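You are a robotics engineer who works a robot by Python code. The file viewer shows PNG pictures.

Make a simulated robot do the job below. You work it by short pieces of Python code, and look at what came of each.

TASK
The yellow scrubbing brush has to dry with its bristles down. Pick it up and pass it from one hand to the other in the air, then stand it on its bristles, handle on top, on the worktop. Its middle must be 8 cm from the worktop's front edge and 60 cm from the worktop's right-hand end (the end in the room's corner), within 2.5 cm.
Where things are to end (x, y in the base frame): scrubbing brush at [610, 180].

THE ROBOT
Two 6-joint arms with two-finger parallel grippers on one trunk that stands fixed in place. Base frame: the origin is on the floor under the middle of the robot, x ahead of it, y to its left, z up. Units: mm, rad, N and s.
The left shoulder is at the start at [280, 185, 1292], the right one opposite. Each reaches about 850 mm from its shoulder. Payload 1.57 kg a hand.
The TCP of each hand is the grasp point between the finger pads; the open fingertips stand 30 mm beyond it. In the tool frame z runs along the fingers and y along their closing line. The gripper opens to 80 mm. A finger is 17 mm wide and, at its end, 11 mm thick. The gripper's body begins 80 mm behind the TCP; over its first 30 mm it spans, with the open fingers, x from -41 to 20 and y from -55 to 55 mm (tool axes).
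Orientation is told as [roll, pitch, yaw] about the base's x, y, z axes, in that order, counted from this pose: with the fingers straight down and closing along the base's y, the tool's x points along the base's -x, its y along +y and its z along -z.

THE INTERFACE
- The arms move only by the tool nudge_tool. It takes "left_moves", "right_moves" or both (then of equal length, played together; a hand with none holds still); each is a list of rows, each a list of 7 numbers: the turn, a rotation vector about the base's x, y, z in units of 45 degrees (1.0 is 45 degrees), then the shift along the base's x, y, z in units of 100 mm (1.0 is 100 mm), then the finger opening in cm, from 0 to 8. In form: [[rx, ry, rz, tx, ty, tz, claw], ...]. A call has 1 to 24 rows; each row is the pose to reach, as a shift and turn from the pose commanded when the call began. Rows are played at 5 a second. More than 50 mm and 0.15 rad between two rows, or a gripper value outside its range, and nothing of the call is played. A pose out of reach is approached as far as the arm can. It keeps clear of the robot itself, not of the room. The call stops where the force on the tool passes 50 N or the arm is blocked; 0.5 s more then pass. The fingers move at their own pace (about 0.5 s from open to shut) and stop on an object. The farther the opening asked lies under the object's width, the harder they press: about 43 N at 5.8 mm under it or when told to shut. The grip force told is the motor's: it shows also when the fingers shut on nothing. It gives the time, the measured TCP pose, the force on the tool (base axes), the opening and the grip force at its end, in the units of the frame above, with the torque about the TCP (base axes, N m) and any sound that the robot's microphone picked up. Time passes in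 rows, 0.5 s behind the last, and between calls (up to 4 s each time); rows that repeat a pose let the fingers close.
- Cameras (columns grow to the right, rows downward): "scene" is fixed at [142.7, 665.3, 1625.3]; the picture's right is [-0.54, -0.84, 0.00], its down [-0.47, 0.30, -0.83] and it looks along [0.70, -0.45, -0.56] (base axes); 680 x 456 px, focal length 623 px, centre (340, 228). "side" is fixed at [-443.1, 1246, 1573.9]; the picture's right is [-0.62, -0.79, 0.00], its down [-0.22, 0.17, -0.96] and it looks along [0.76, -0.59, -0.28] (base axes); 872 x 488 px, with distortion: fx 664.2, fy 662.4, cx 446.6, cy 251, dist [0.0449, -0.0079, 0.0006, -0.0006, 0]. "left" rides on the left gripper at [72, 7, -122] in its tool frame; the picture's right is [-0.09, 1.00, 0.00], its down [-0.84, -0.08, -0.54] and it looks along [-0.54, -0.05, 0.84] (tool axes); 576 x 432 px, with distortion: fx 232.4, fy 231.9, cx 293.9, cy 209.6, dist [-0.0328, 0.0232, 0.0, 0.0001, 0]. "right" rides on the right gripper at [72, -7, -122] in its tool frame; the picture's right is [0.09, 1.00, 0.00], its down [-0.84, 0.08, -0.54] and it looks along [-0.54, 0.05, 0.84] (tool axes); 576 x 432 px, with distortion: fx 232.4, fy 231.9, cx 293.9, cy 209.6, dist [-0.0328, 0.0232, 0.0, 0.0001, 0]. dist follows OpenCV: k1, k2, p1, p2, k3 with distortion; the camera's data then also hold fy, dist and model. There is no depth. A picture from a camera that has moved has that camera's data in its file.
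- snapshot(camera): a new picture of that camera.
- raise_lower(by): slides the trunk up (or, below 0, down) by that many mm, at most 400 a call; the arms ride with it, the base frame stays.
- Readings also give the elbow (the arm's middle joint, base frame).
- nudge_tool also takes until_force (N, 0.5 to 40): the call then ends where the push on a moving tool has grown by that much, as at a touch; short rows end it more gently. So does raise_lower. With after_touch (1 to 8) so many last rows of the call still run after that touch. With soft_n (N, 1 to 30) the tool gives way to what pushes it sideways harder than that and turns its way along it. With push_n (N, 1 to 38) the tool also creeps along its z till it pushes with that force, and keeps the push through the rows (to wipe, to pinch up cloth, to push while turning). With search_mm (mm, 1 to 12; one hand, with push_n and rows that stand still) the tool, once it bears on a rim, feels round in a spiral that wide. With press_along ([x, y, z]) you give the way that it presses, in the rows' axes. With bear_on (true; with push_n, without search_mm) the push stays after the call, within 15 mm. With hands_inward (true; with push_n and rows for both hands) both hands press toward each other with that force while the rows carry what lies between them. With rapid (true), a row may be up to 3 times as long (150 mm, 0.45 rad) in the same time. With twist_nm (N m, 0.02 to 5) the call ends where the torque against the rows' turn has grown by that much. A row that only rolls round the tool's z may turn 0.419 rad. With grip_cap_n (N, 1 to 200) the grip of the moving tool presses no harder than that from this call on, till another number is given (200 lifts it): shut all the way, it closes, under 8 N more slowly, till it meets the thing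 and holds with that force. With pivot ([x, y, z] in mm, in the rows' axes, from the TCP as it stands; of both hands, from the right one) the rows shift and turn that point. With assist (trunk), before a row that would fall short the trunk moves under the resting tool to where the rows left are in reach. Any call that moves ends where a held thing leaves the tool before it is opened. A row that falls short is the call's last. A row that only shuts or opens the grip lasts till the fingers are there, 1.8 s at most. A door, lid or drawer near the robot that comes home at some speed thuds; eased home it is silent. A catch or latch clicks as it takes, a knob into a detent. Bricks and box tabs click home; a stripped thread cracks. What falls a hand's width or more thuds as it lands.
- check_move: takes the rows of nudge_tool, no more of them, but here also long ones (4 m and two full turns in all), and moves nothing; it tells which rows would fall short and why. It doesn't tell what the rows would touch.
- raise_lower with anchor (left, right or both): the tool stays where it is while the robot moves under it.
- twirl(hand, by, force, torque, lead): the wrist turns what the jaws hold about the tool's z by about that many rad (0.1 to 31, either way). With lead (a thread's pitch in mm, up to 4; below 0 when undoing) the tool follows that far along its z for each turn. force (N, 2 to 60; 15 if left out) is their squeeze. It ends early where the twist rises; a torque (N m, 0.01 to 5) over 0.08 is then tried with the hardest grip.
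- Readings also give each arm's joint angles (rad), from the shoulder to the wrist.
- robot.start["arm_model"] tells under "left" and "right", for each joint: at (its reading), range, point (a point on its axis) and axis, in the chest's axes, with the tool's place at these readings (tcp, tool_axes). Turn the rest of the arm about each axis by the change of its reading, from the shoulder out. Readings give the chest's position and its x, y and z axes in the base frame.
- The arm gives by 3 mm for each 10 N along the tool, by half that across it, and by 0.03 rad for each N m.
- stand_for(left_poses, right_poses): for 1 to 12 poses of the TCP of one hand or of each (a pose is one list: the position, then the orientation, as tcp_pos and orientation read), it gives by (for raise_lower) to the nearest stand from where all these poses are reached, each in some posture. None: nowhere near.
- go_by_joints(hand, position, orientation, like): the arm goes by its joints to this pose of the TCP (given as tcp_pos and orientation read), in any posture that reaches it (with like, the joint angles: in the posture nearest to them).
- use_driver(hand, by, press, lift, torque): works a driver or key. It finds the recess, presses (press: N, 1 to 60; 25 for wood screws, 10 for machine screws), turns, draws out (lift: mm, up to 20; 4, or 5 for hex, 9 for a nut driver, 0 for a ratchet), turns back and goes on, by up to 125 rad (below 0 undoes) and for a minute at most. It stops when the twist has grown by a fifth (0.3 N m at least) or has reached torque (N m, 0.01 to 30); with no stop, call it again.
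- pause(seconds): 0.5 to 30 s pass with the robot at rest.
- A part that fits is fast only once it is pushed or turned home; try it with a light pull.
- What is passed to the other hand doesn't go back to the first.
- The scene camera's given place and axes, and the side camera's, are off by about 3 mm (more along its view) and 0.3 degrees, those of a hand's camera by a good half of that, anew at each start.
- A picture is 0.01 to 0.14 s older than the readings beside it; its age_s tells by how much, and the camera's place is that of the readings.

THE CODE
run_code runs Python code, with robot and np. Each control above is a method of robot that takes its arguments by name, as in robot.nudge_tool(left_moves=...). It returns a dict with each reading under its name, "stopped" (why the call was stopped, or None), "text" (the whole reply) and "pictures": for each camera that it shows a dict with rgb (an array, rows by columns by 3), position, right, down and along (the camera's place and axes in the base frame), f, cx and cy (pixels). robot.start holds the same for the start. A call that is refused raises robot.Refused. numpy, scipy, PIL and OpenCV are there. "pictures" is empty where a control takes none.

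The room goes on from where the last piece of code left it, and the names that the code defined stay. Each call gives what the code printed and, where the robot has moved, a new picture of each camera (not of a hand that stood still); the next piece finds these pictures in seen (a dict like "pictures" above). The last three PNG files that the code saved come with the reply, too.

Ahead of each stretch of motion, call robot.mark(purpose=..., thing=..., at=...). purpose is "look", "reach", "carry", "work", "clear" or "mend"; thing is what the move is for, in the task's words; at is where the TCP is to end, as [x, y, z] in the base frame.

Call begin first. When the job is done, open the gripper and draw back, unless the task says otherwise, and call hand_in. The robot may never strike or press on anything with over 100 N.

Request:
begin()

```text
The code runs in /workdir/runs/start0.
clock: 0.0
left_tcp_pos: [509.8, 335.4, 1359.6]
left_orientation: [0.001, 0.001, -0.001]
left_wrist_force: [-0.2, -0.5, 0.2]
left_moment: [0.0, 0.01, 0.0]
left_opening: 79.7
left_grasp_force: 0.1
left_joint angles: [0.576, -0.161, 0.0, 1.981, 0.0, 1.321, -0.576]
left_elbow: [264.2, 173.1, 1621.4]
right_tcp_pos: [605.1, -56.4, 1287.7]
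right_orientation: [0.0, -0.001, -0.001]
right_wrist_force: [-0.5, 0.4, -0.3]
right_moment: [-0.01, 0.01, 0.0]
right_opening: 80.1
right_grasp_force: 0.1
right_joint angles: [-0.375, 0.122, 0.0, 1.925, 0.0, 1.094, 0.375]
right_elbow: [352.9, -156.7, 1615.1]
trunk travel left (down, up): [-887.0, 103.0]
chest position: [279.8, 0.8, 1292.4]
chest axes: [[1.0, 0.0, -0.0001], [0.0, 1.0, 0.0], [0.0001, 0.0, 1.0]]
at 0 s; pictures: scene, right, left, side
```

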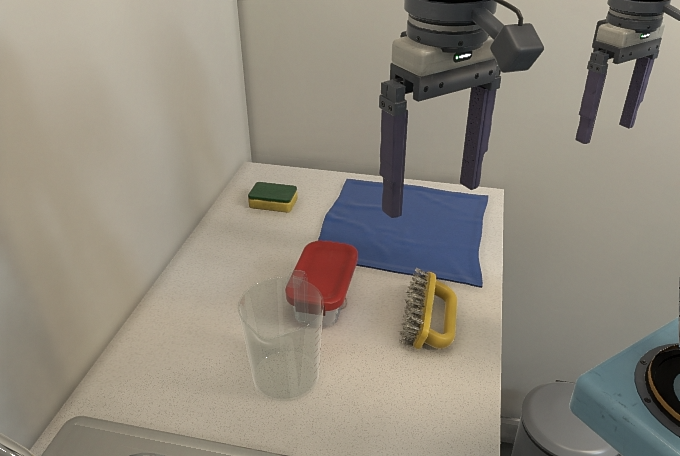

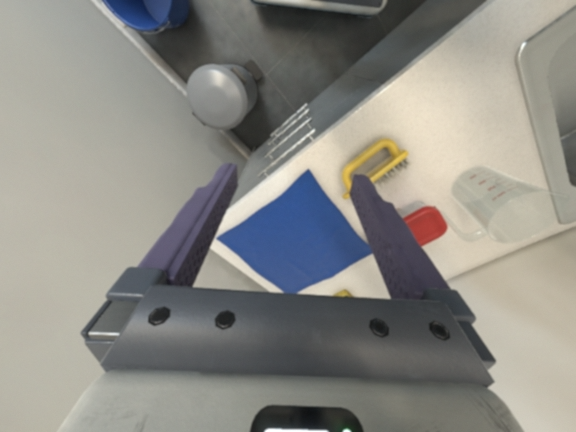

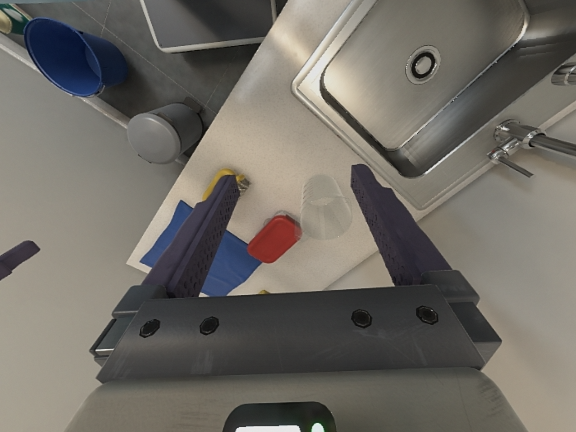

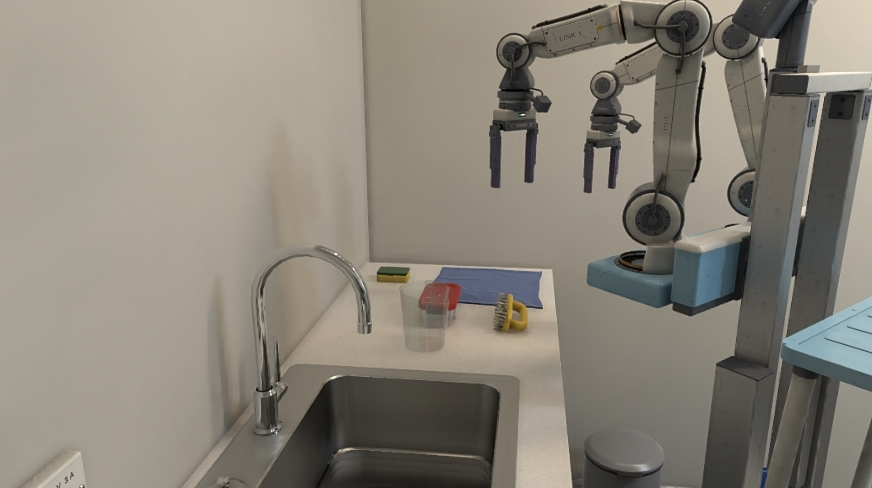

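```python
import cv2, json
from PIL import Image
S=robot.start
print(S.keys())
print(S['arm_model'])
P=S['pictures']
for k,p in P.items():
    print(k,{a:b for a,b in p.items() if a!='rgb'})
def crop(p,box,name,s=6):
    im=Image.fromarray(np.asarray(p['rgb']).astype('uint8')).crop(box)
    im=im.resize((im.width*s,im.height*s),Image.BICUBIC); im.save(name)
crop(P['scene'],(370,250,500,370),'a.png',8)
crop(P['right'],(320,120,430,220),'b.png',8)
crop(P['side'],(470,270,560,350),'c.png',10)
```

```text
dict_keys(['stopped', 'text', 'clock', 'left_tcp_pos', 'left_orientation', 'left_wrist_force', 'left_moment', 'left_opening', 'left_grasp_force', 'left_joint angles', 'left_elbow', 'right_tcp_pos', 'right_orientation', 'right_wrist_force', 'right_moment', 'right_opening', 'right_grasp_force', 'right_joint angles', 'right_elbow', 'trunk travel left (down, up)', 'chest position', 'chest axes', 'pictures', 'arm_model'])
{'left': {'at': [0.57596, -0.16092, 0.0, 1.98095, -0.00017, 1.32139, -0.57596], 'range': [[-1.95477, 1.95477], [-0.31416, 2.70526], [0.0, 0.0], [0.03491, 2.56563], [-2.86234, 2.86234], [-2.00713, 2.00713], [-3.00197, 3.00197]], 'point': [[-0.1, 185.0, -99.9], [-0.1, 185.0, 0.1], [-13.3, 176.4, 97.4], [-14.9, 175.4, 330.2], [68.3, 229.4, 341.6], [229.3, 334.0, 292.7], [229.3, 334.0, 222.7]], 'axis': [[-0.0001, 0.0, 1.0], [-0.5447, 0.8386, 0.0], [0.0, 0.0, 0.0], [-0.5447, 0.8386, 0.0], [-0.8127, -0.5279, 0.2466], [-0.5447, 0.8387, 0.0001], [-0.0001, -0.0001, 1.0]], 'slides': [False, False, False, False, False, False, False], 'tcp': [229.3, 334.0, 67.7], 'tool_axes': [[-1.0, 0.0, -0.0001], [0.0, 1.0, 0.0001], [0.0001, 0.0001, -1.0]]}, 'right': {'at': [-0.37455, 0.12252, 0.0, 1.92527, -0.00017, 1.09362, 0.37472], 'range': [[-1.95477, 1.95477], [-0.31416, 2.70526],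 [0.0, 0.0], [0.03491, 2.56563], [-2.86234, 2.86234], [-2.00713, 2.00713], [-3.00197, 3.00197]], 'point': [[-0.1, -185.0, -99.9], [-0.1, -185.0, 0.1], [11.1, -180.6, 98.0], [70.1, -157.5, 321.9], [162.3, -121.2, 310.6], [326.1, -56.8, 219.6], [326.2, -56.8, 149.6]], 'axis': [[0.0001, 0.0, -1.0], [-0.3659, 0.9307, 0.0], [0.0, 0.0, 0.0], [-0.3659, 0.9307, 0.0], [0.8268, 0.325, -0.4591], [-0.3659, 0.9307, -0.0001], [0.0001, -0.0001, -1.0]], 'slides': [False, False, False, False, False, False, False], 'tcp': [326.2, -56.8, -5.4], 'tool_axes': [[-1.0, 0.0, -0.0001], [0.0, 1.0, -0.0001], [0.0001, -0.0001, -1.0]]}}
scene {'position': array([ 142.7,  665.3, 1625.3]), 'right': array([-0.5381, -0.8429,  0.    ]), 'down': array([-0.4686,  0.2991, -0.8312]), 'along': array([ 0.7006, -0.4472, -0.556 ]), 'f': 623.0, 'cx': 340.0, 'cy': 228.0, 'age_s': 0.026}
right {'position': array([ 534.1,  -63.4, 1409. ]), 'right': array([-0.0922,  0.9958, -0.001 ]), 'down': array([0.8361, 0.0779, 0.543 ]), 'along': array([ 0.5408,  0.0492, -0.8398]), 'f': 232.4, 'cx': 293.9, 'cy': 209.6, 'fy': 231.9, 'dist': array([-0.0328,  0.0232,  0.    ,  0.0001,  0.    ]), 'model': 'radial', 'age_s': 0.049}
left {'position': array([ 437.5,  341. , 1480.7]), 'right': array([0.0915, 0.9958, 0.    ]), 'down': array([ 0.8381, -0.0771,  0.5399]), 'along': array([ 0.5376, -0.0494, -0.8417]), 'f': 232.4, 'cx': 293.9, 'cy': 209.6, 'fy': 231.9, 'dist': array([-0.0328,  0.0232,  0.    ,  0.0001,  0.    ]), 'model': 'radial', 'age_s': 0.02}
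side {'position': array([-443.1, 1246. , 1573.9]), 'right': array([-0.6163, -0.7875,  0.    ]), 'down': array([-0.2209,  0.1729, -0.9598]), 'along': array([ 0.7559, -0.5916, -0.2805]), 'f': 664.2, 'cx': 446.6, 'cy': 251.0, 'fy': 662.4, 'dist': array([ 0.0449, -0.0079,  0.0006, -0.0006,  0.    ]), 'model': 'radial', 'age_s': 0.047}
at 0 s; pictures: a.png, b.png, c.png
```

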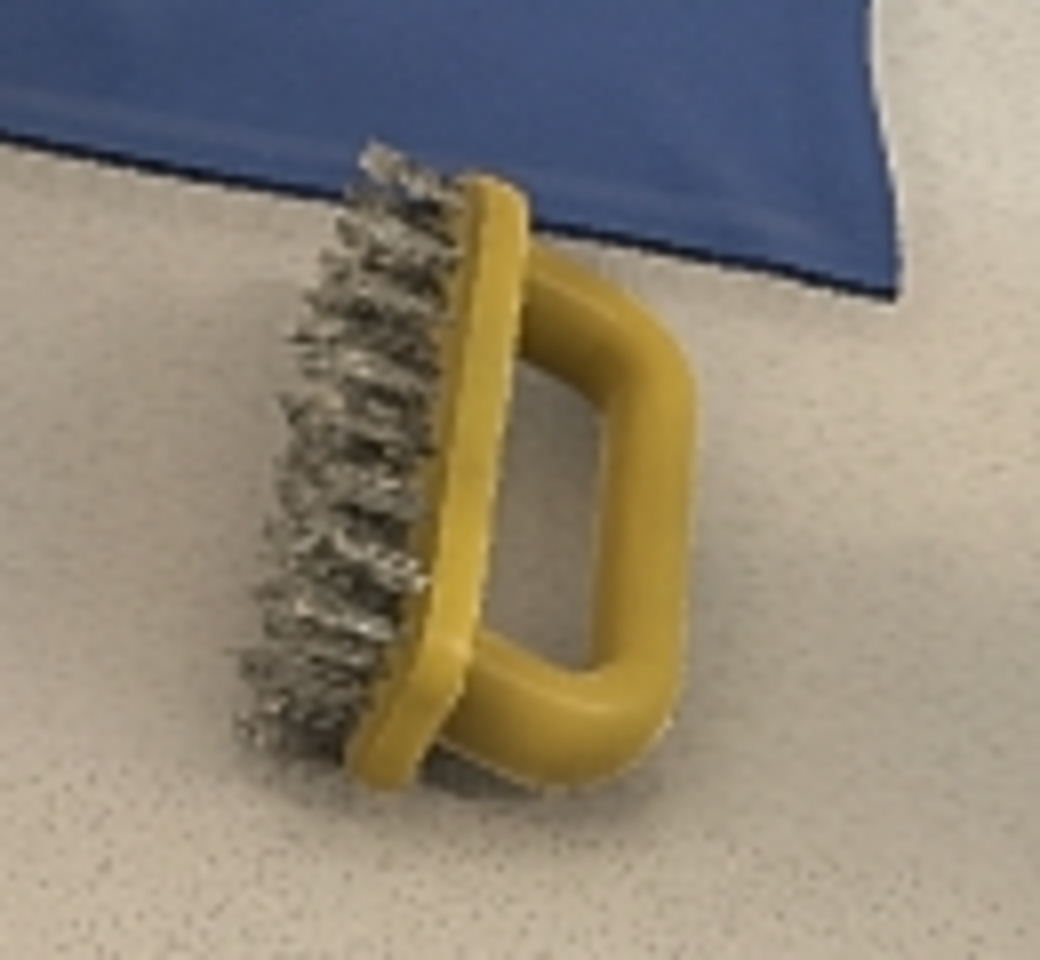

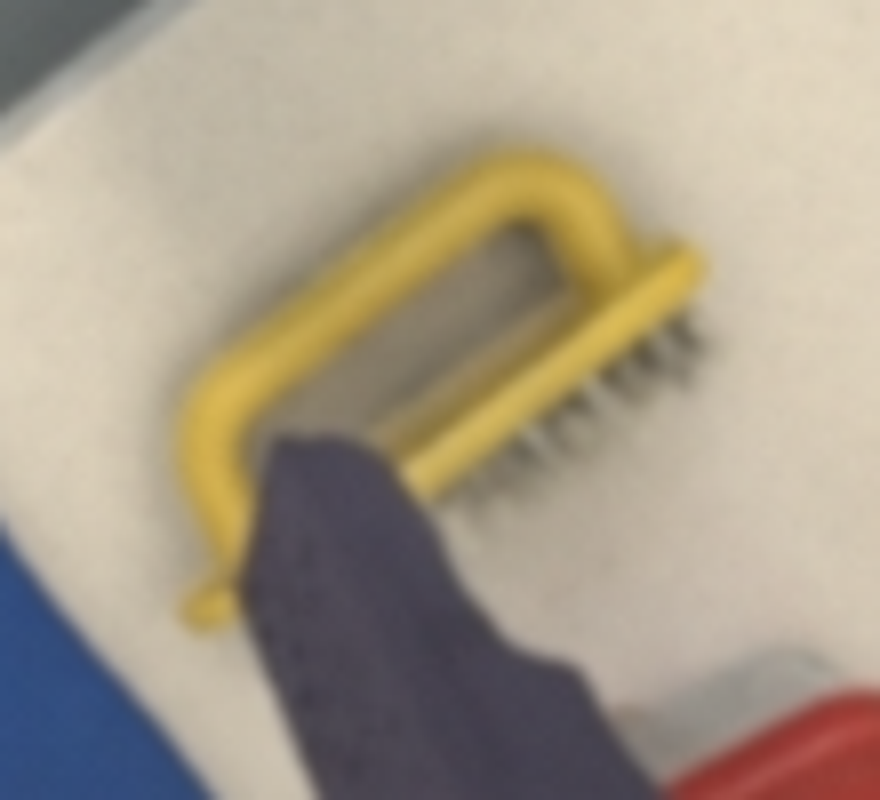

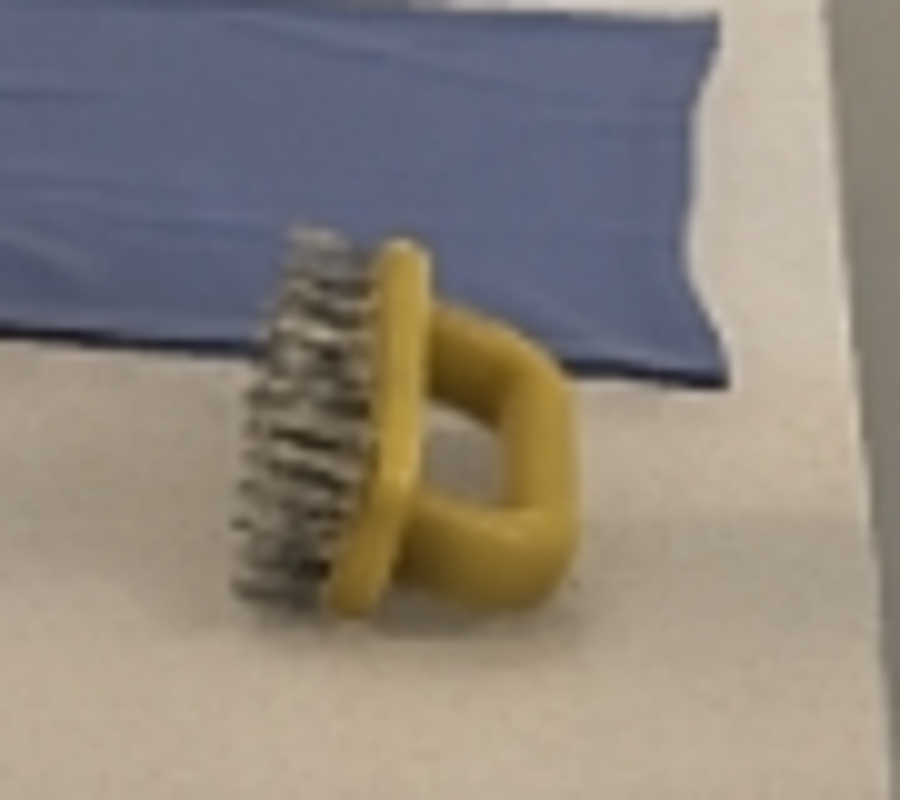

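```python
from scipy.spatial.transform import Rotation as Rot
from scipy.optimize import least_squares
def KD(p):
    K=np.array([[p['f'],0,p['cx']],[0,p.get('fy',p['f']),p['cy']],[0,0,1.]])
    return K,np.asarray(p.get('dist',np.zeros(5)),float)
def CR(p):
    M=np.array([p['right'],p['down'],p['along']],float)
    u,s,v=np.linalg.svd(M); return u@v
def ray(p,uv):
    K,D=KD(p)
    x=cv2.undistortPoints(np.array([[uv]],float),K,D)[0,0]
    d=CR(p).T@np.array([x[0],x[1],1]); return np.array(p['position'],float),d/np.linalg.norm(d)
def proj(p,X):
    K,D=KD(p); X=np.atleast_2d(np.array(X,float))
    c=(X-p['position'])@CR(p).T
    return cv2.projectPoints(c,np.zeros(3),np.zeros(3),K,D)[0][:,0]
def tri(obs):
    A=np.zeros((3,3));b=np.zeros(3)
    for p,uv in obs:
        o,d=ray(p,uv);M=np.eye(3)-np.outer(d,d);A+=M;b+=M@o
    X=np.linalg.solve(A,b)
    return X.round(1),[ (proj(p,X)[0]-uv).round(1) for p,uv in obs]
def onz(p,uv,z):
    o,d=ray(p,uv);return o+d*(z-o[2])/d[2]
sc,ri,le,si=P['scene'],P['right'],P['left'],P['side']
print('cloth corner near',tri([(sc,(482,287)),(ri,(309,169)),(le,(181,199)),(si,(542.5,308))]))
print('cloth corner far',tri([(sc,(488.5,196)),(ri,(217,238)),(le,(139,262)),(si,(541.7,271.5))]))
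print('worktop corner',tri([(sc,(504,189)),(le,(126,263.5)),(si,(552.5,269))]))
print('plate top far',tri([(sc,(370+495/8-.5,250+190/8-.5)),(ri,(320+205/8-.5,120+612/8-.5)),(si,(470+403/10-.5,270+250/10-.5))]))
print('plate top near',tri([(sc,(370+445/8-.5,250+660/8-.5)),(ri,(320+685/8-.5,120+268/8-.5)),(si,(470+395/10-.5,270+485/10-.5))]))
print('handle near',tri([(sc,(370+620/8-.5,250+715/8-.5)),(ri,(320+530/8-.5,120+180/8-.5)),(si,(470+530/10-.5,270+545/10-.5))]))
print('handle far',tri([(sc,(370+645/8-.5,250+370/8-.5)),(ri,(320+215/8-.5,120+415/8-.5)),(si,(470+533/10-.5,270+390/10-.5))]))
crop(sc,(0,0,680,456),'a.png',2)
crop(ri,(0,0,576,432),'b.png',2)
crop(le,(0,0,576,432),'c.png',2)
```

```text
cloth corner near (array([736.7, -11. , 915.3]), [array([-1.9,  2.3]), array([-0.1, -1. ]), array([-1.1,  1. ]), array([ 0.1, -0.8])])
cloth corner far (array([ 959.1, -237.3,  919.8]), [array([-2. ,  1.9]), array([-0.7, -0.6]), array([-0.5,  0.1]), array([ 0.2, -1.2])])
worktop corner (array([ 973.2, -301.5,  909.5]), [array([-1.6,  2.2]), array([-1.6,  0.5]), array([-0.1, -0.5])])
plate top far (array([777.6,  73.1, 959.4]), [array([-0.5,  0.2]), array([0. , 0.2]), array([ 0.4, -0. ])])
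plate top near (array([671.1, 174.5, 953.5]), [array([-1.5,  2. ]), array([-0.5,  0.5]), array([ 0.9, -1.1])])
handle near (array([658.9, 138.2, 931.3]), [array([-1.5,  1.4]), array([-0.3,  0.5]), array([ 1.1, -0.7])])
handle far (array([730.2,  69.3, 935.8]), [array([-0.8,  2.4]), array([-0.4,  0.7]), array([ 0.6, -1.1])])
at 0 s; pictures: a.png, b.png, c.png
```

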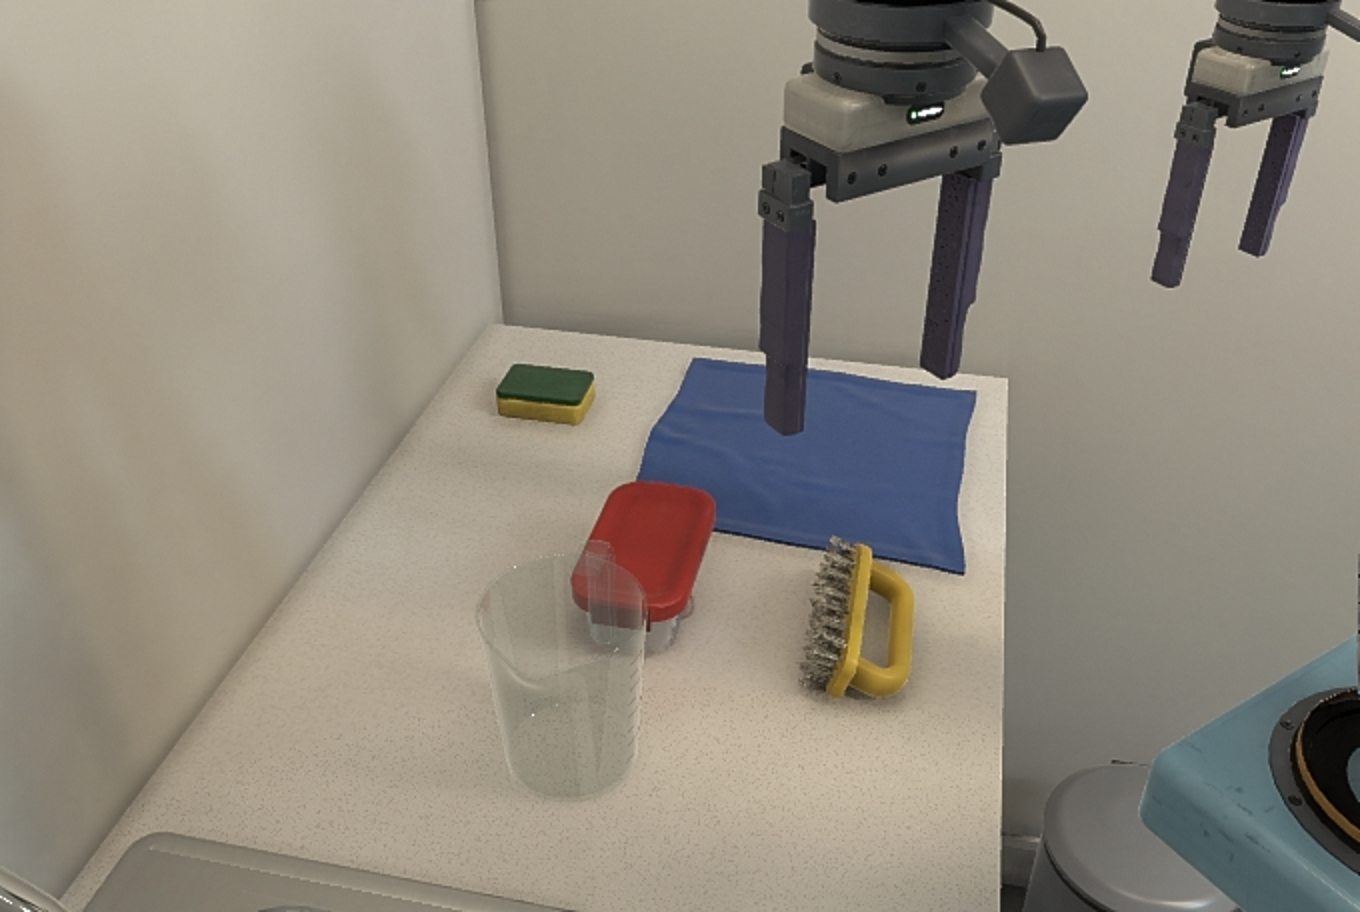

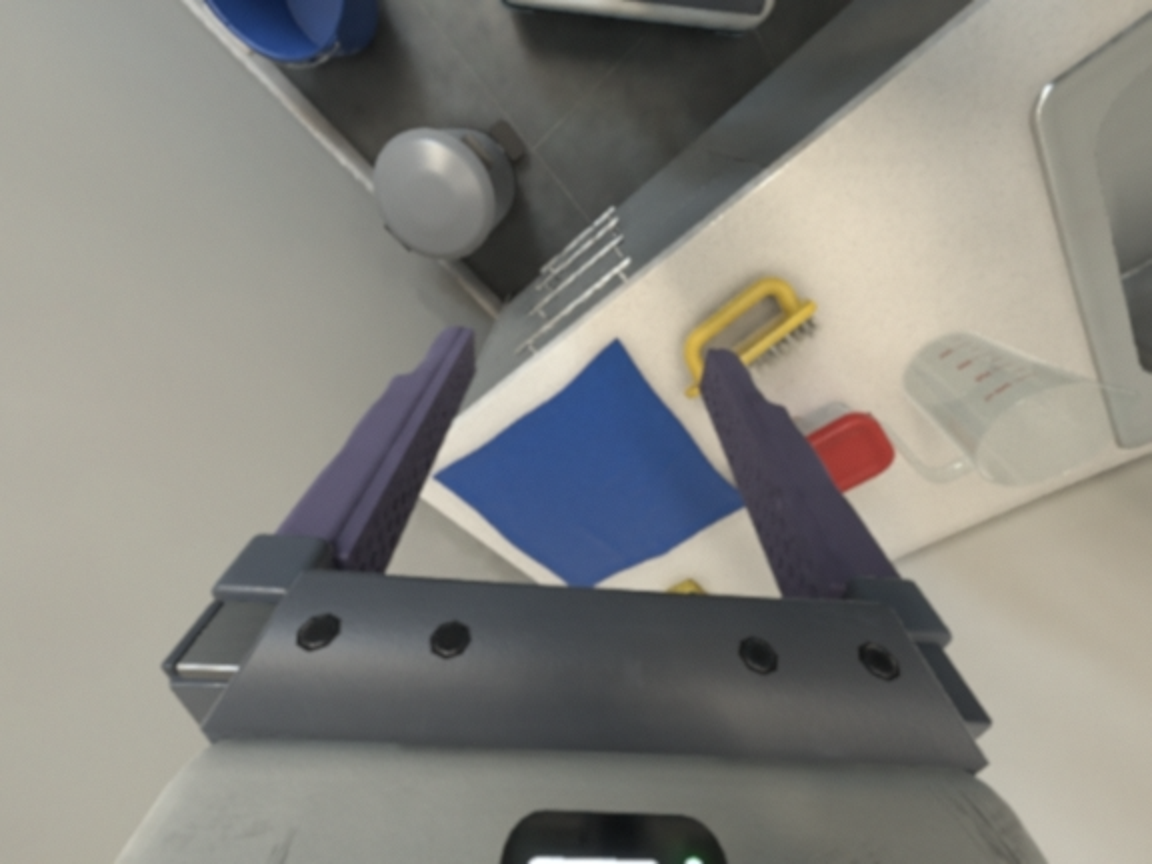

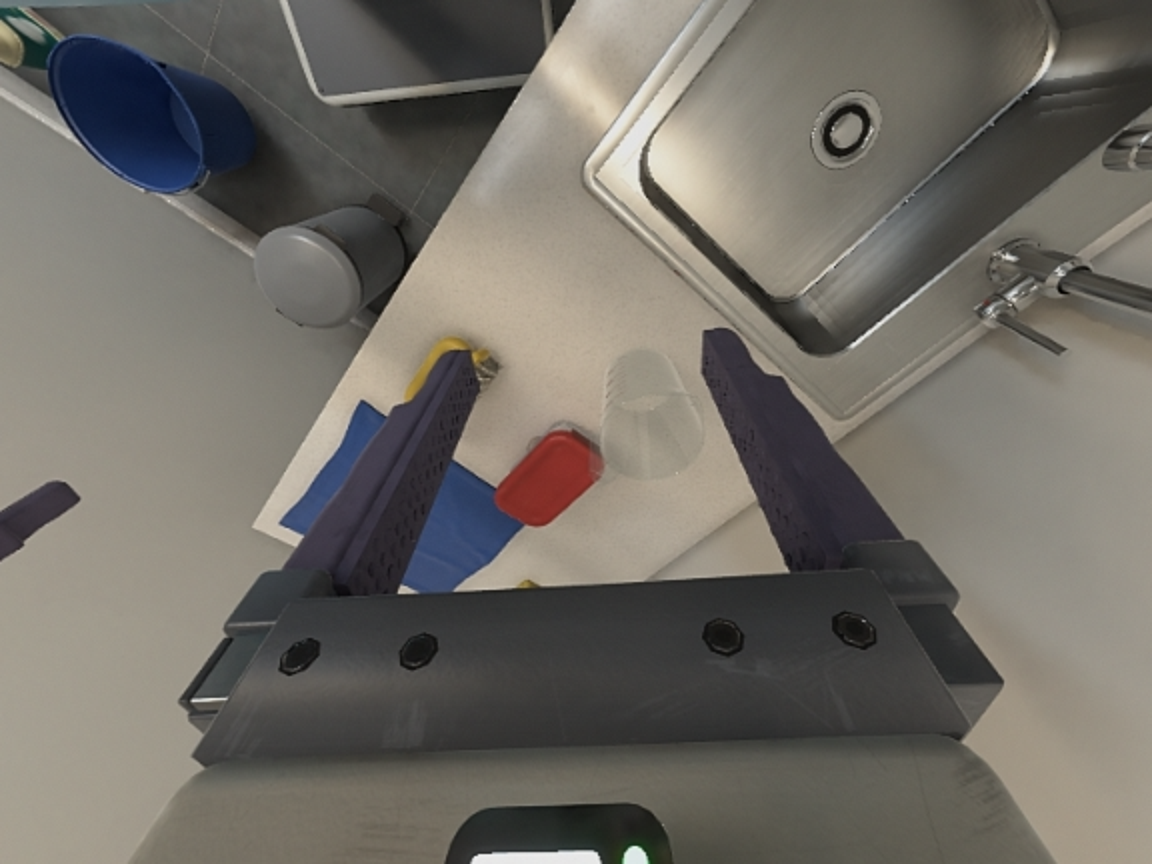

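```python
def topdown(p,z,x0=400,x1=1150,y0=-350,y1=600,s=1.0):
    xs=np.arange(x1,x0,-1/s);ys=np.arange(y1,y0,-1/s)
    X,Y=np.meshgrid(xs,ys,indexing='ij')
    pts=np.stack([X,Y,np.full_like(X,z)],-1).reshape(-1,3)
    uv=proj(p,pts).reshape(len(xs),len(ys),2).astype('float32')
    im=cv2.remap(np.asarray(p['rgb']).astype('uint8'),uv[...,0],uv[...,1],cv2.INTER_CUBIC)
    for x in range(x0,x1,100):
        cv2.line(im,(0,int((x1-x)*s)),(im.shape[1],int((x1-x)*s)),(0,160,0),1);cv2.putText(im,str(x),(2,int((x1-x)*s)-2),0,.4,(255,0,0))
    for y in range(-300,y1,100):
        cv2.line(im,(int((y1-y)*s),0),(int((y1-y)*s),im.shape[0]),(0,160,0),1);cv2.putText(im,str(y),(int((y1-y)*s)+2,12),0,.4,(255,0,0))
    cv2.circle(im,(int((y1-180)*s),int((x1-610)*s)),int(25*s),(255,0,0),1)
    return im
Image.fromarray(topdown(ri,912)).save('a.png')
def tiles(items,name,r=14,s=12,cols=4):
    T=[]
    for p,uv in items:
        u,v=int(round(uv[0])),int(round(uv[1]))
        im=np.array(Image.fromarray(np.asarray(p['rgb']).astype('uint8')).crop((u-r,v-r,u+r+1,v+r+1)).resize(((2*r+1)*s,)*2,Image.BICUBIC))
        c=(int((uv[0]-u+r+.5)*s),int((uv[1]-v+r+.5)*s))
        cv2.circle(im,c,2,(255,0,0),-1);cv2.putText(im,"%.1f,%.1f"%tuple(uv),(4,14),0,.5,(255,0,0))
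        T.append(im)
    while len(T)%cols:T.append(T[0]*0)
    Image.fromarray(np.vstack([np.hstack(T[i:i+cols]) for i in range(0,len(T),cols)])).save(name)
tiles([(sc,(482,287)),(ri,(309,169)),(le,(181,199)),(si,(542.5,308)),(sc,(488.5,196)),(ri,(217,238)),(le,(139,262)),(si,(541.7,271.5)),(sc,(504,189)),(ri,(208,248)),(le,(126,263.5)),(si,(552.5,269))],'b.png')
im=np.array(Image.fromarray(sc['rgb']).crop((360,60,680,240)).resize((1280,720),Image.BICUBIC))
for h in ('left','right'):
    t=np.array(S[h+'_tcp_pos'])
    for sy in(-1,1):
        for dy in (40,51):
            for dx in(-8.5,8.5):
                uv=proj(sc,t+[dx,sy*dy,-30])[0]
                cv2.circle(im,(int((uv[0]+.5-360)*4),int((uv[1]+.5-60)*4)),2,(255,0,0),-1)
Image.fromarray(im).save('c.png')
```

```text
at 0 s; pictures: a.png, b.png, c.png
```

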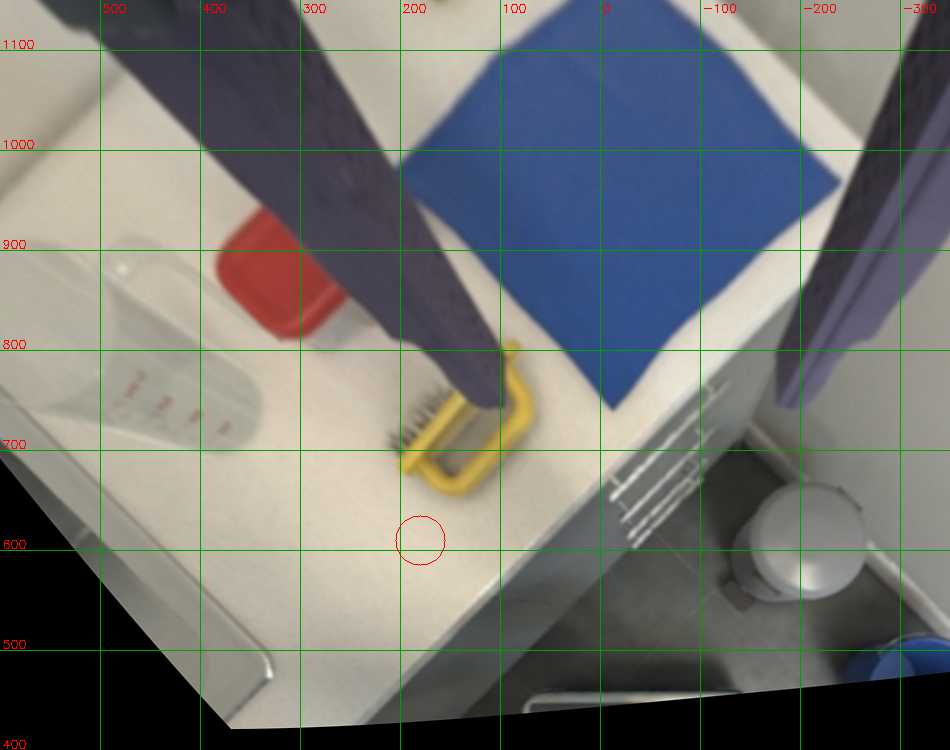

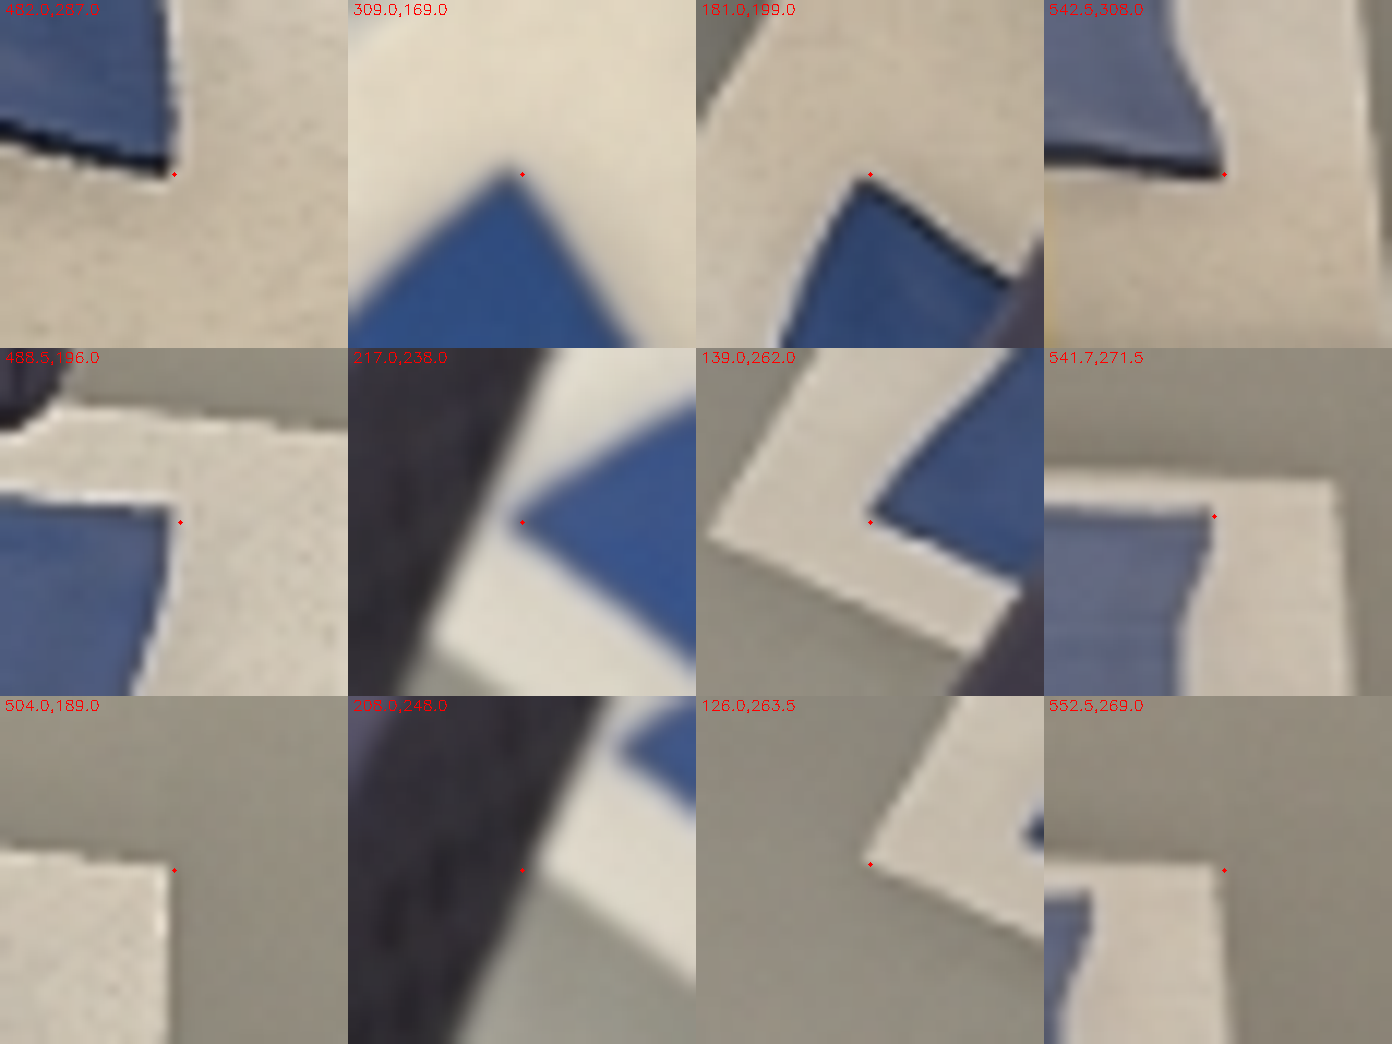

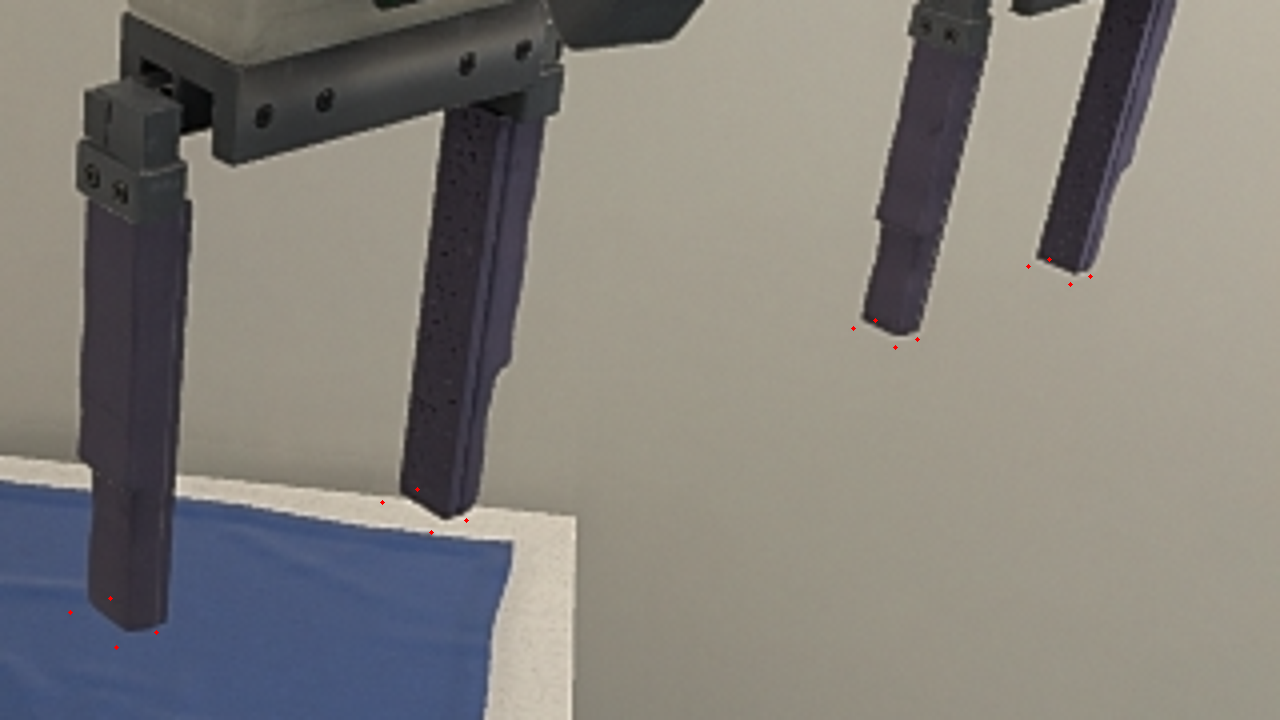

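```python
# centre convention: pixel index + 0.5
def adj(p,d):
    q=dict(p); M=CR(p)@Rot.from_rotvec(d[:3]).as_matrix().T
    q['right'],q['down'],q['along']=M; q['position']=np.array(p['position'])+d[3:]
    return q
cams=dict(sc=sc,ri=ri,le=le,si=si)
feats=[dict(sc=(481.8,287.3),ri=(308.2,167.9),le=(180.1,198.7),si=(542.5,308.5)),
 dict(sc=(487.9,194.8),ri=(215.8,237.8),le=(138.7,261.3),si=(541.6,270.8)),
 dict(sc=(503.6,188.6),le=(125.2,263.2),si=(551.8,268.5))]
lt=np.array(S['left_tcp_pos']);rt=np.array(S['right_tcp_pos'])
def z4(u,v):return (360+u/4-.5,60+v/4-.5)
known=[('sc',lt+[-8.5,-40,-30],z4(449,520)),('sc',lt+[8.5,-40,-30],z4(400,493)),('sc',rt+[-8.5,-40,-30],z4(1078,275)),('sc',rt+[8.5,-40,-30],z4(1037,258)),
('sc',lt+[-8.5,40,-30],z4(168,622)),('sc',rt+[-8.5,40,-30],z4(920,331))]
names=list(cams)
def res(x):
    C={n:adj(cams[n],x[6*i:6*i+6]) for i,n in enumerate(names)}
    r=[]
    for i,n in enumerate(names):
        k=1 if n in('sc','si') else .55
        r+=list(x[6*i:6*i+3]/(np.radians(.3)*k*.7))+list(x[6*i+3:6*i+6]/(3*k*.7))
    for j,f in enumerate(feats):
        X=x[24+3*j:27+3*j]
        for n,uv in f.items(): r+=list((proj(C[n],X)[0]-uv)/.5)
    for n,X,uv in known: r+=list((proj(C[n],X)[0]-uv)/1.2)
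    r+=[(x[26]-x[32])/1,(x[29]-x[32]-3)/1.5]
    return np.array(r)
x0=np.r_[np.zeros(24),736,-11,915,959,-237,919,973,-301,909]
o=least_squares(res,x0,x_scale=np.r_[np.tile([.005]*3+[3]*3,4),[3]*9])
print(o.x[:24].reshape(4,6).round(4),o.x[24:].reshape(3,3).round(1),o.cost)
DC={n:o.x[6*i:6*i+6] for i,n in enumerate(names)}
C={n:adj(cams[n],DC[n]) for n in names}
def ymask(p):
    a=np.asarray(p['rgb']).astype(float)
    return (a[...,:2].mean(-1)-a[...,2])/(a[...,:2].mean(-1)+10)
out=[]
for n,b in (('sc',(390,255,480,365)),('ri',(330,115,420,225)),('si',(470,260,560,370))):
    m=ymask(cams[n])[b[1]:b[3],b[0]:b[2]]
    out.append(cv2.resize(np.clip(m*300,0,255).astype('uint8'),None,fx=5,fy=5,interpolation=cv2.INTER_CUBIC))
Image.fromarray(np.hstack(out)).save('a.png')
```

```text
[[ 2.2000e-03  3.4000e-03  6.0000e-04  7.9390e-01  2.4783e+00  1.7680e-01]
 [-1.0000e-04  2.0000e-04 -3.0000e-04 -2.4390e-01 -1.1900e-02  8.8600e-02]
 [-1.1000e-03 -1.6000e-03  3.0000e-04  5.3070e-01 -1.8360e-01  5.4280e-01]
 [-5.0000e-04 -3.0000e-04 -3.0000e-04  5.9700e-02 -1.2080e-01  2.1630e-01]] [[ 737.   -12.1  913.1]
 [ 962.2 -240.4  917.6]
 [ 969.  -295.4  913.6]] 6.08479407351855
at 0 s; pictures: a.png
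```

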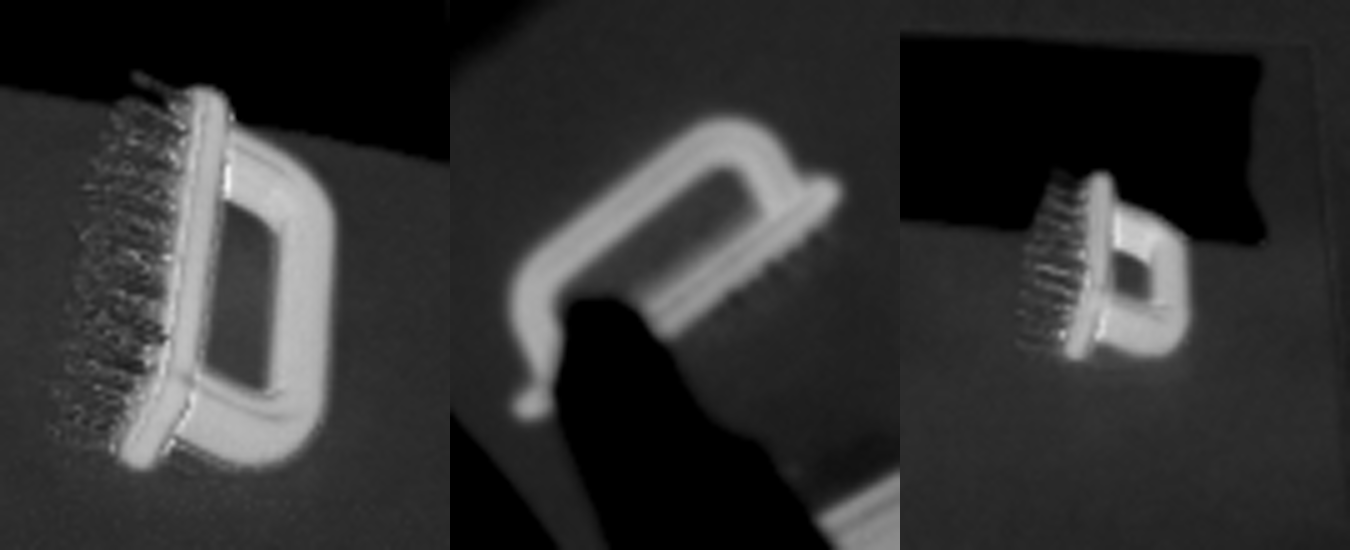

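```python
# brush frame: x long, y width, z to the handle; origin plate centre
def sdf(Q,sh):
    L,W,T,rc,H,r,a0,a1,rb=sh
    e=2.5
    q=np.abs(Q[...,:2])-[L/2-rc,W/2-rc]
    d2=np.linalg.norm(np.maximum(q,0),axis=-1)+np.minimum(q.max(-1),0)-rc+e
    dz=np.abs(Q[...,2])-T/2+e
    dp=np.hypot(np.maximum(d2,0),np.maximum(dz,0))+np.minimum(np.maximum(d2,dz),0)-e
    A=np.array([a0,0]);B=np.array([a1,H]);Cc=np.array([0,H])
    p0=B+(A-B)/np.linalg.norm(A-B)*rb;p2=B+[-rb,0]
    pts=[A+(B-A)*.12]+[(1-t)**2*p0+2*t*(1-t)*B+t*t*p2 for t in np.linspace(0,1,5)]+[Cc]
    X=np.stack([np.abs(Q[...,0]),Q[...,2]],-1);d=1e9
    for u,v in zip(pts[:-1],pts[1:]):
        t=np.clip(((X-u)@(v-u))/((v-u)@(v-u)),0,1)
        d=np.minimum(d,((X-u-t[...,None]*(v-u))**2).sum(-1))
    dh=np.maximum(np.sqrt(d+Q[...,1]**2)-r,-Q[...,2])
    return np.minimum(dp,dh)
def rays(p,uv):
    K,D=KD(p);x=cv2.undistortPoints(np.array(uv,float)[:,None],K,D)[:,0]
    d=np.c_[x,np.ones(len(x))]@CR(p);return np.array(p['position'],float),d/np.linalg.norm(d,axis=1)[:,None]
def outline(p,box,th=.42,step=12,nofinger=True,s=5):
    m=ymask(p)[box[1]:box[3],box[0]:box[2]]
    M=cv2.resize(m,None,fx=s,fy=s,interpolation=cv2.INTER_CUBIC)
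    b=cv2.morphologyEx((M>th).astype('uint8'),cv2.MORPH_OPEN,cv2.getStructuringElement(cv2.MORPH_ELLIPSE,(3*s,3*s)))
    cs,_=cv2.findContours(b,cv2.RETR_LIST,cv2.CHAIN_APPROX_NONE)
    pts=np.vstack([c[::step,0] for c in cs if len(c)>20*s])
    if nofinger:
        f=cv2.dilate((M<0).astype('uint8'),np.ones((7*s,7*s),'uint8'))
        pts=pts[f[pts[:,1],pts[:,0]]==0]
    pts=pts[(pts[:,0]>2)&(pts[:,1]>2)&(pts[:,0]<M.shape[1]-3)&(pts[:,1]<M.shape[0]-3)]
    return (pts+.5)/s-.5+box[:2]
def silres(obs,c,R,sh):
    r=[]
    for p,uv in obs:
        o_,d=rays(p,uv);t0=(c-o_)@d.T
        ts=t0[:,None]+np.arange(-90,90,1.5)[None]
        Q=(o_+d[:,None]*ts[...,None]-c)@R
        r.append(sdf(Q,sh).min(1))
    return np.concatenate(r)
obs=[(C['sc'],outline(sc,(400,260,470,360),nofinger=False)),(C['ri'],outline(ri,(335,130,415,203))),(C['si'],outline(si,(490,285,540,340),nofinger=False,step=8))]
ax=np.array([.72,-.69,0]);ax/=np.linalg.norm(ax);hz=np.array([-.69*.93,-.72*.93,-.36]);hz-=ax*(ax@hz);hz/=np.linalg.norm(hz)
R0=np.c_[ax,np.cross(hz,ax),hz]
sh0=np.array([155,55,11,12,42,10,58,52,18.])
def f(x): return np.r_[silres(obs,x[:3],Rot.from_rotvec(x[3:6]).as_matrix()@R0,x[6:]),(x[6:]-sh0)/10]
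o=least_squares(f,np.r_[729,129,938,0,0,0,sh0],loss='soft_l1',x_scale=np.r_[1,1,1,.02,.02,.02,np.ones(9)],max_nfev=60)
bc=o.x[:3];bR=Rot.from_rotvec(o.x[3:6]).as_matrix()@R0;sh=o.x[6:]
np.set_printoptions(suppress=True,precision=3)
print(bc,bR,sh,np.std(o.fun))
print('handle centre',bc+bR[:,2]*sh[4],'plate edges',bc+bR[:,1]*sh[1]/2,bc-bR[:,1]*sh[1]/2)
def overlay(p,box,c,R,sh,s=6,k=2):
    w,h=box[2]-box[0],box[3]-box[1]
    U,V=np.meshgrid((np.arange(int(w*k))+.5)/k-.5+box[0],(np.arange(int(h*k))+.5)/k-.5+box[1])
    uv=np.c_[U.ravel(),V.ravel()]
    m=np.concatenate([silres([(p,uv[i:i+5000])],c,R,sh) for i in range(0,len(uv),5000)]).reshape(U.shape)
    m=cv2.resize(m,(w*s,h*s),interpolation=cv2.INTER_LINEAR)
    im=np.array(Image.fromarray(p['rgb']).crop(box).resize((w*s,h*s),Image.BICUBIC))
    cs,_=cv2.findContours((m<0).astype('uint8'),cv2.RETR_LIST,cv2.CHAIN_APPROX_NONE)
    cv2.drawContours(im,cs,-1,(255,0,0),1)
    B=np.array([[sx*(sh[0]/2-3),sy*(sh[1]/2-2),-BL] for sx,sy in((1,1),(1,-1),(-1,-1),(-1,1))])@R.T+c
    cv2.polylines(im,[((proj(p,B)+.5-box[:2])*s).astype('int32')],True,(0,255,0),1)
    return im
BL=28
Image.fromarray(np.hstack([overlay(C[n],b,bc,bR,sh) for n,b in (('sc',(390,255,470,365)),('ri',(335,115,420,225)),('si',(480,260,540,370)))])).save('a.png')
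```

```text
[722.756 132.294 941.192] [[ 0.722 -0.309 -0.619]
 [-0.682 -0.17  -0.711]
 [ 0.114  0.936 -0.334]] [178.071 128.88    0.244  12.     43.653   8.612  55.302  61.394  29.158] 1.0562813758899132
handle centre [695.746 101.249 926.624] plate edges [ 702.847  121.32  1001.489] [742.666 143.267 880.895]
at 0 s; pictures: a.png
```

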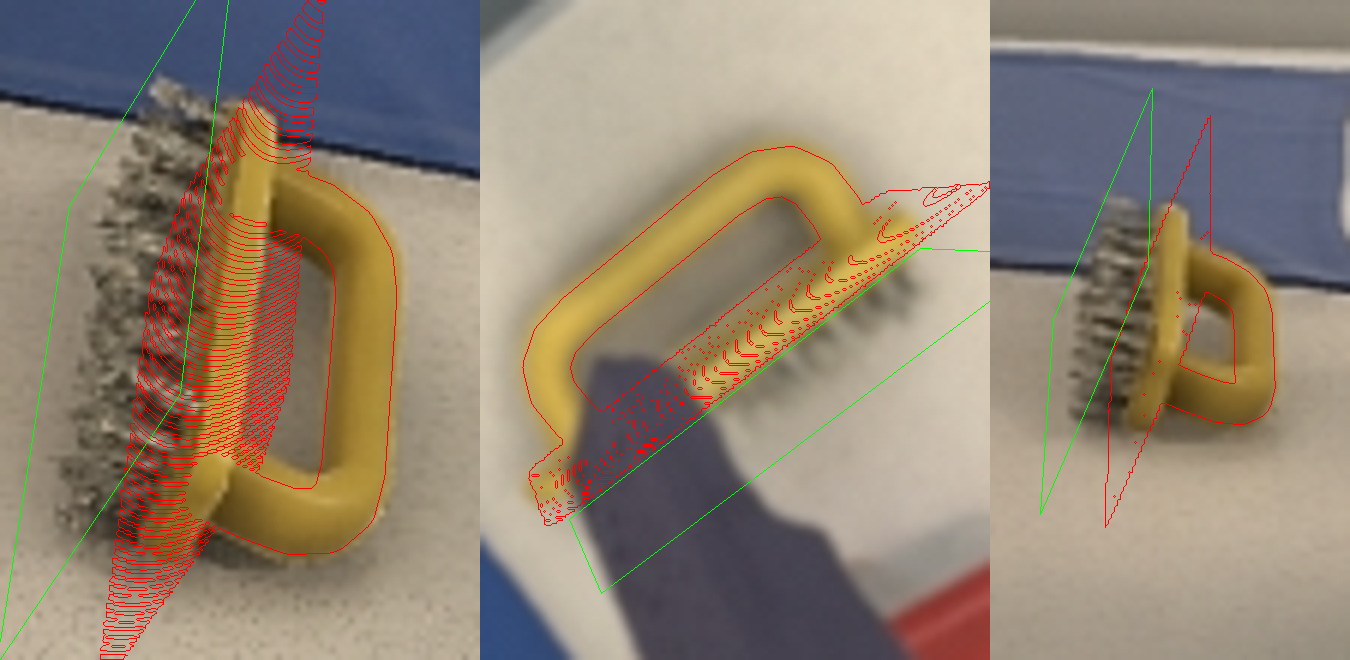

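```python
sh0=np.array([155,55,11,12,42,9.5,58,54,18.])
sg=np.array([3,2,.15,2,3,1,3,3,3])
def f(x):
    R=Rot.from_rotvec(x[3:6]).as_matrix()@R0
    ob=[(p,uv+x[15+2*i:17+2*i]) for i,(p,uv) in enumerate(obs)]
    r=silres(ob,x[:3],R,x[6:15]); r=np.sign(r)*np.sqrt(2*(np.sqrt(1+r*r)-1))
    return np.r_[r,(x[6:15]-sh0)/sg,R[2,0]*500,x[15:]*4]
o=least_squares(f,np.r_[729,129,938,0,0,0,sh0,np.zeros(6)],x_scale=np.r_[1,1,1,.02,.02,.02,np.ones(15)],max_nfev=40)
bc=o.x[:3];bR=Rot.from_rotvec(o.x[3:6]).as_matrix()@R0;sh=o.x[6:15]
print(bc,bR,sh,o.x[15:],np.std(o.fun))
print('handle centre',bc+bR[:,2]*sh[4],'plate edges',bc+bR[:,1]*sh[1]/2,bc-bR[:,1]*sh[1]/2)
Image.fromarray(np.hstack([overlay(C[n],b,bc,bR,sh) for n,b in (('sc',(390,255,470,365)),('ri',(335,115,420,225)),('si',(480,260,540,370)))])).save('a.png')
```

```text
[724.749 131.732 939.382] [[ 0.722 -0.205 -0.661]
 [-0.692 -0.206 -0.692]
 [ 0.006  0.957 -0.29 ]] [148.824  46.25   10.33   10.132  43.818   9.076  58.438  58.412  18.952] [-0.276  0.03  -0.245 -0.246 -0.019  0.048] 1.5534267139391578
handle centre [695.788 101.409 926.662] plate edges [720.012 126.974 961.511] [729.487 136.49  917.253]
at 0 s; pictures: a.png
```

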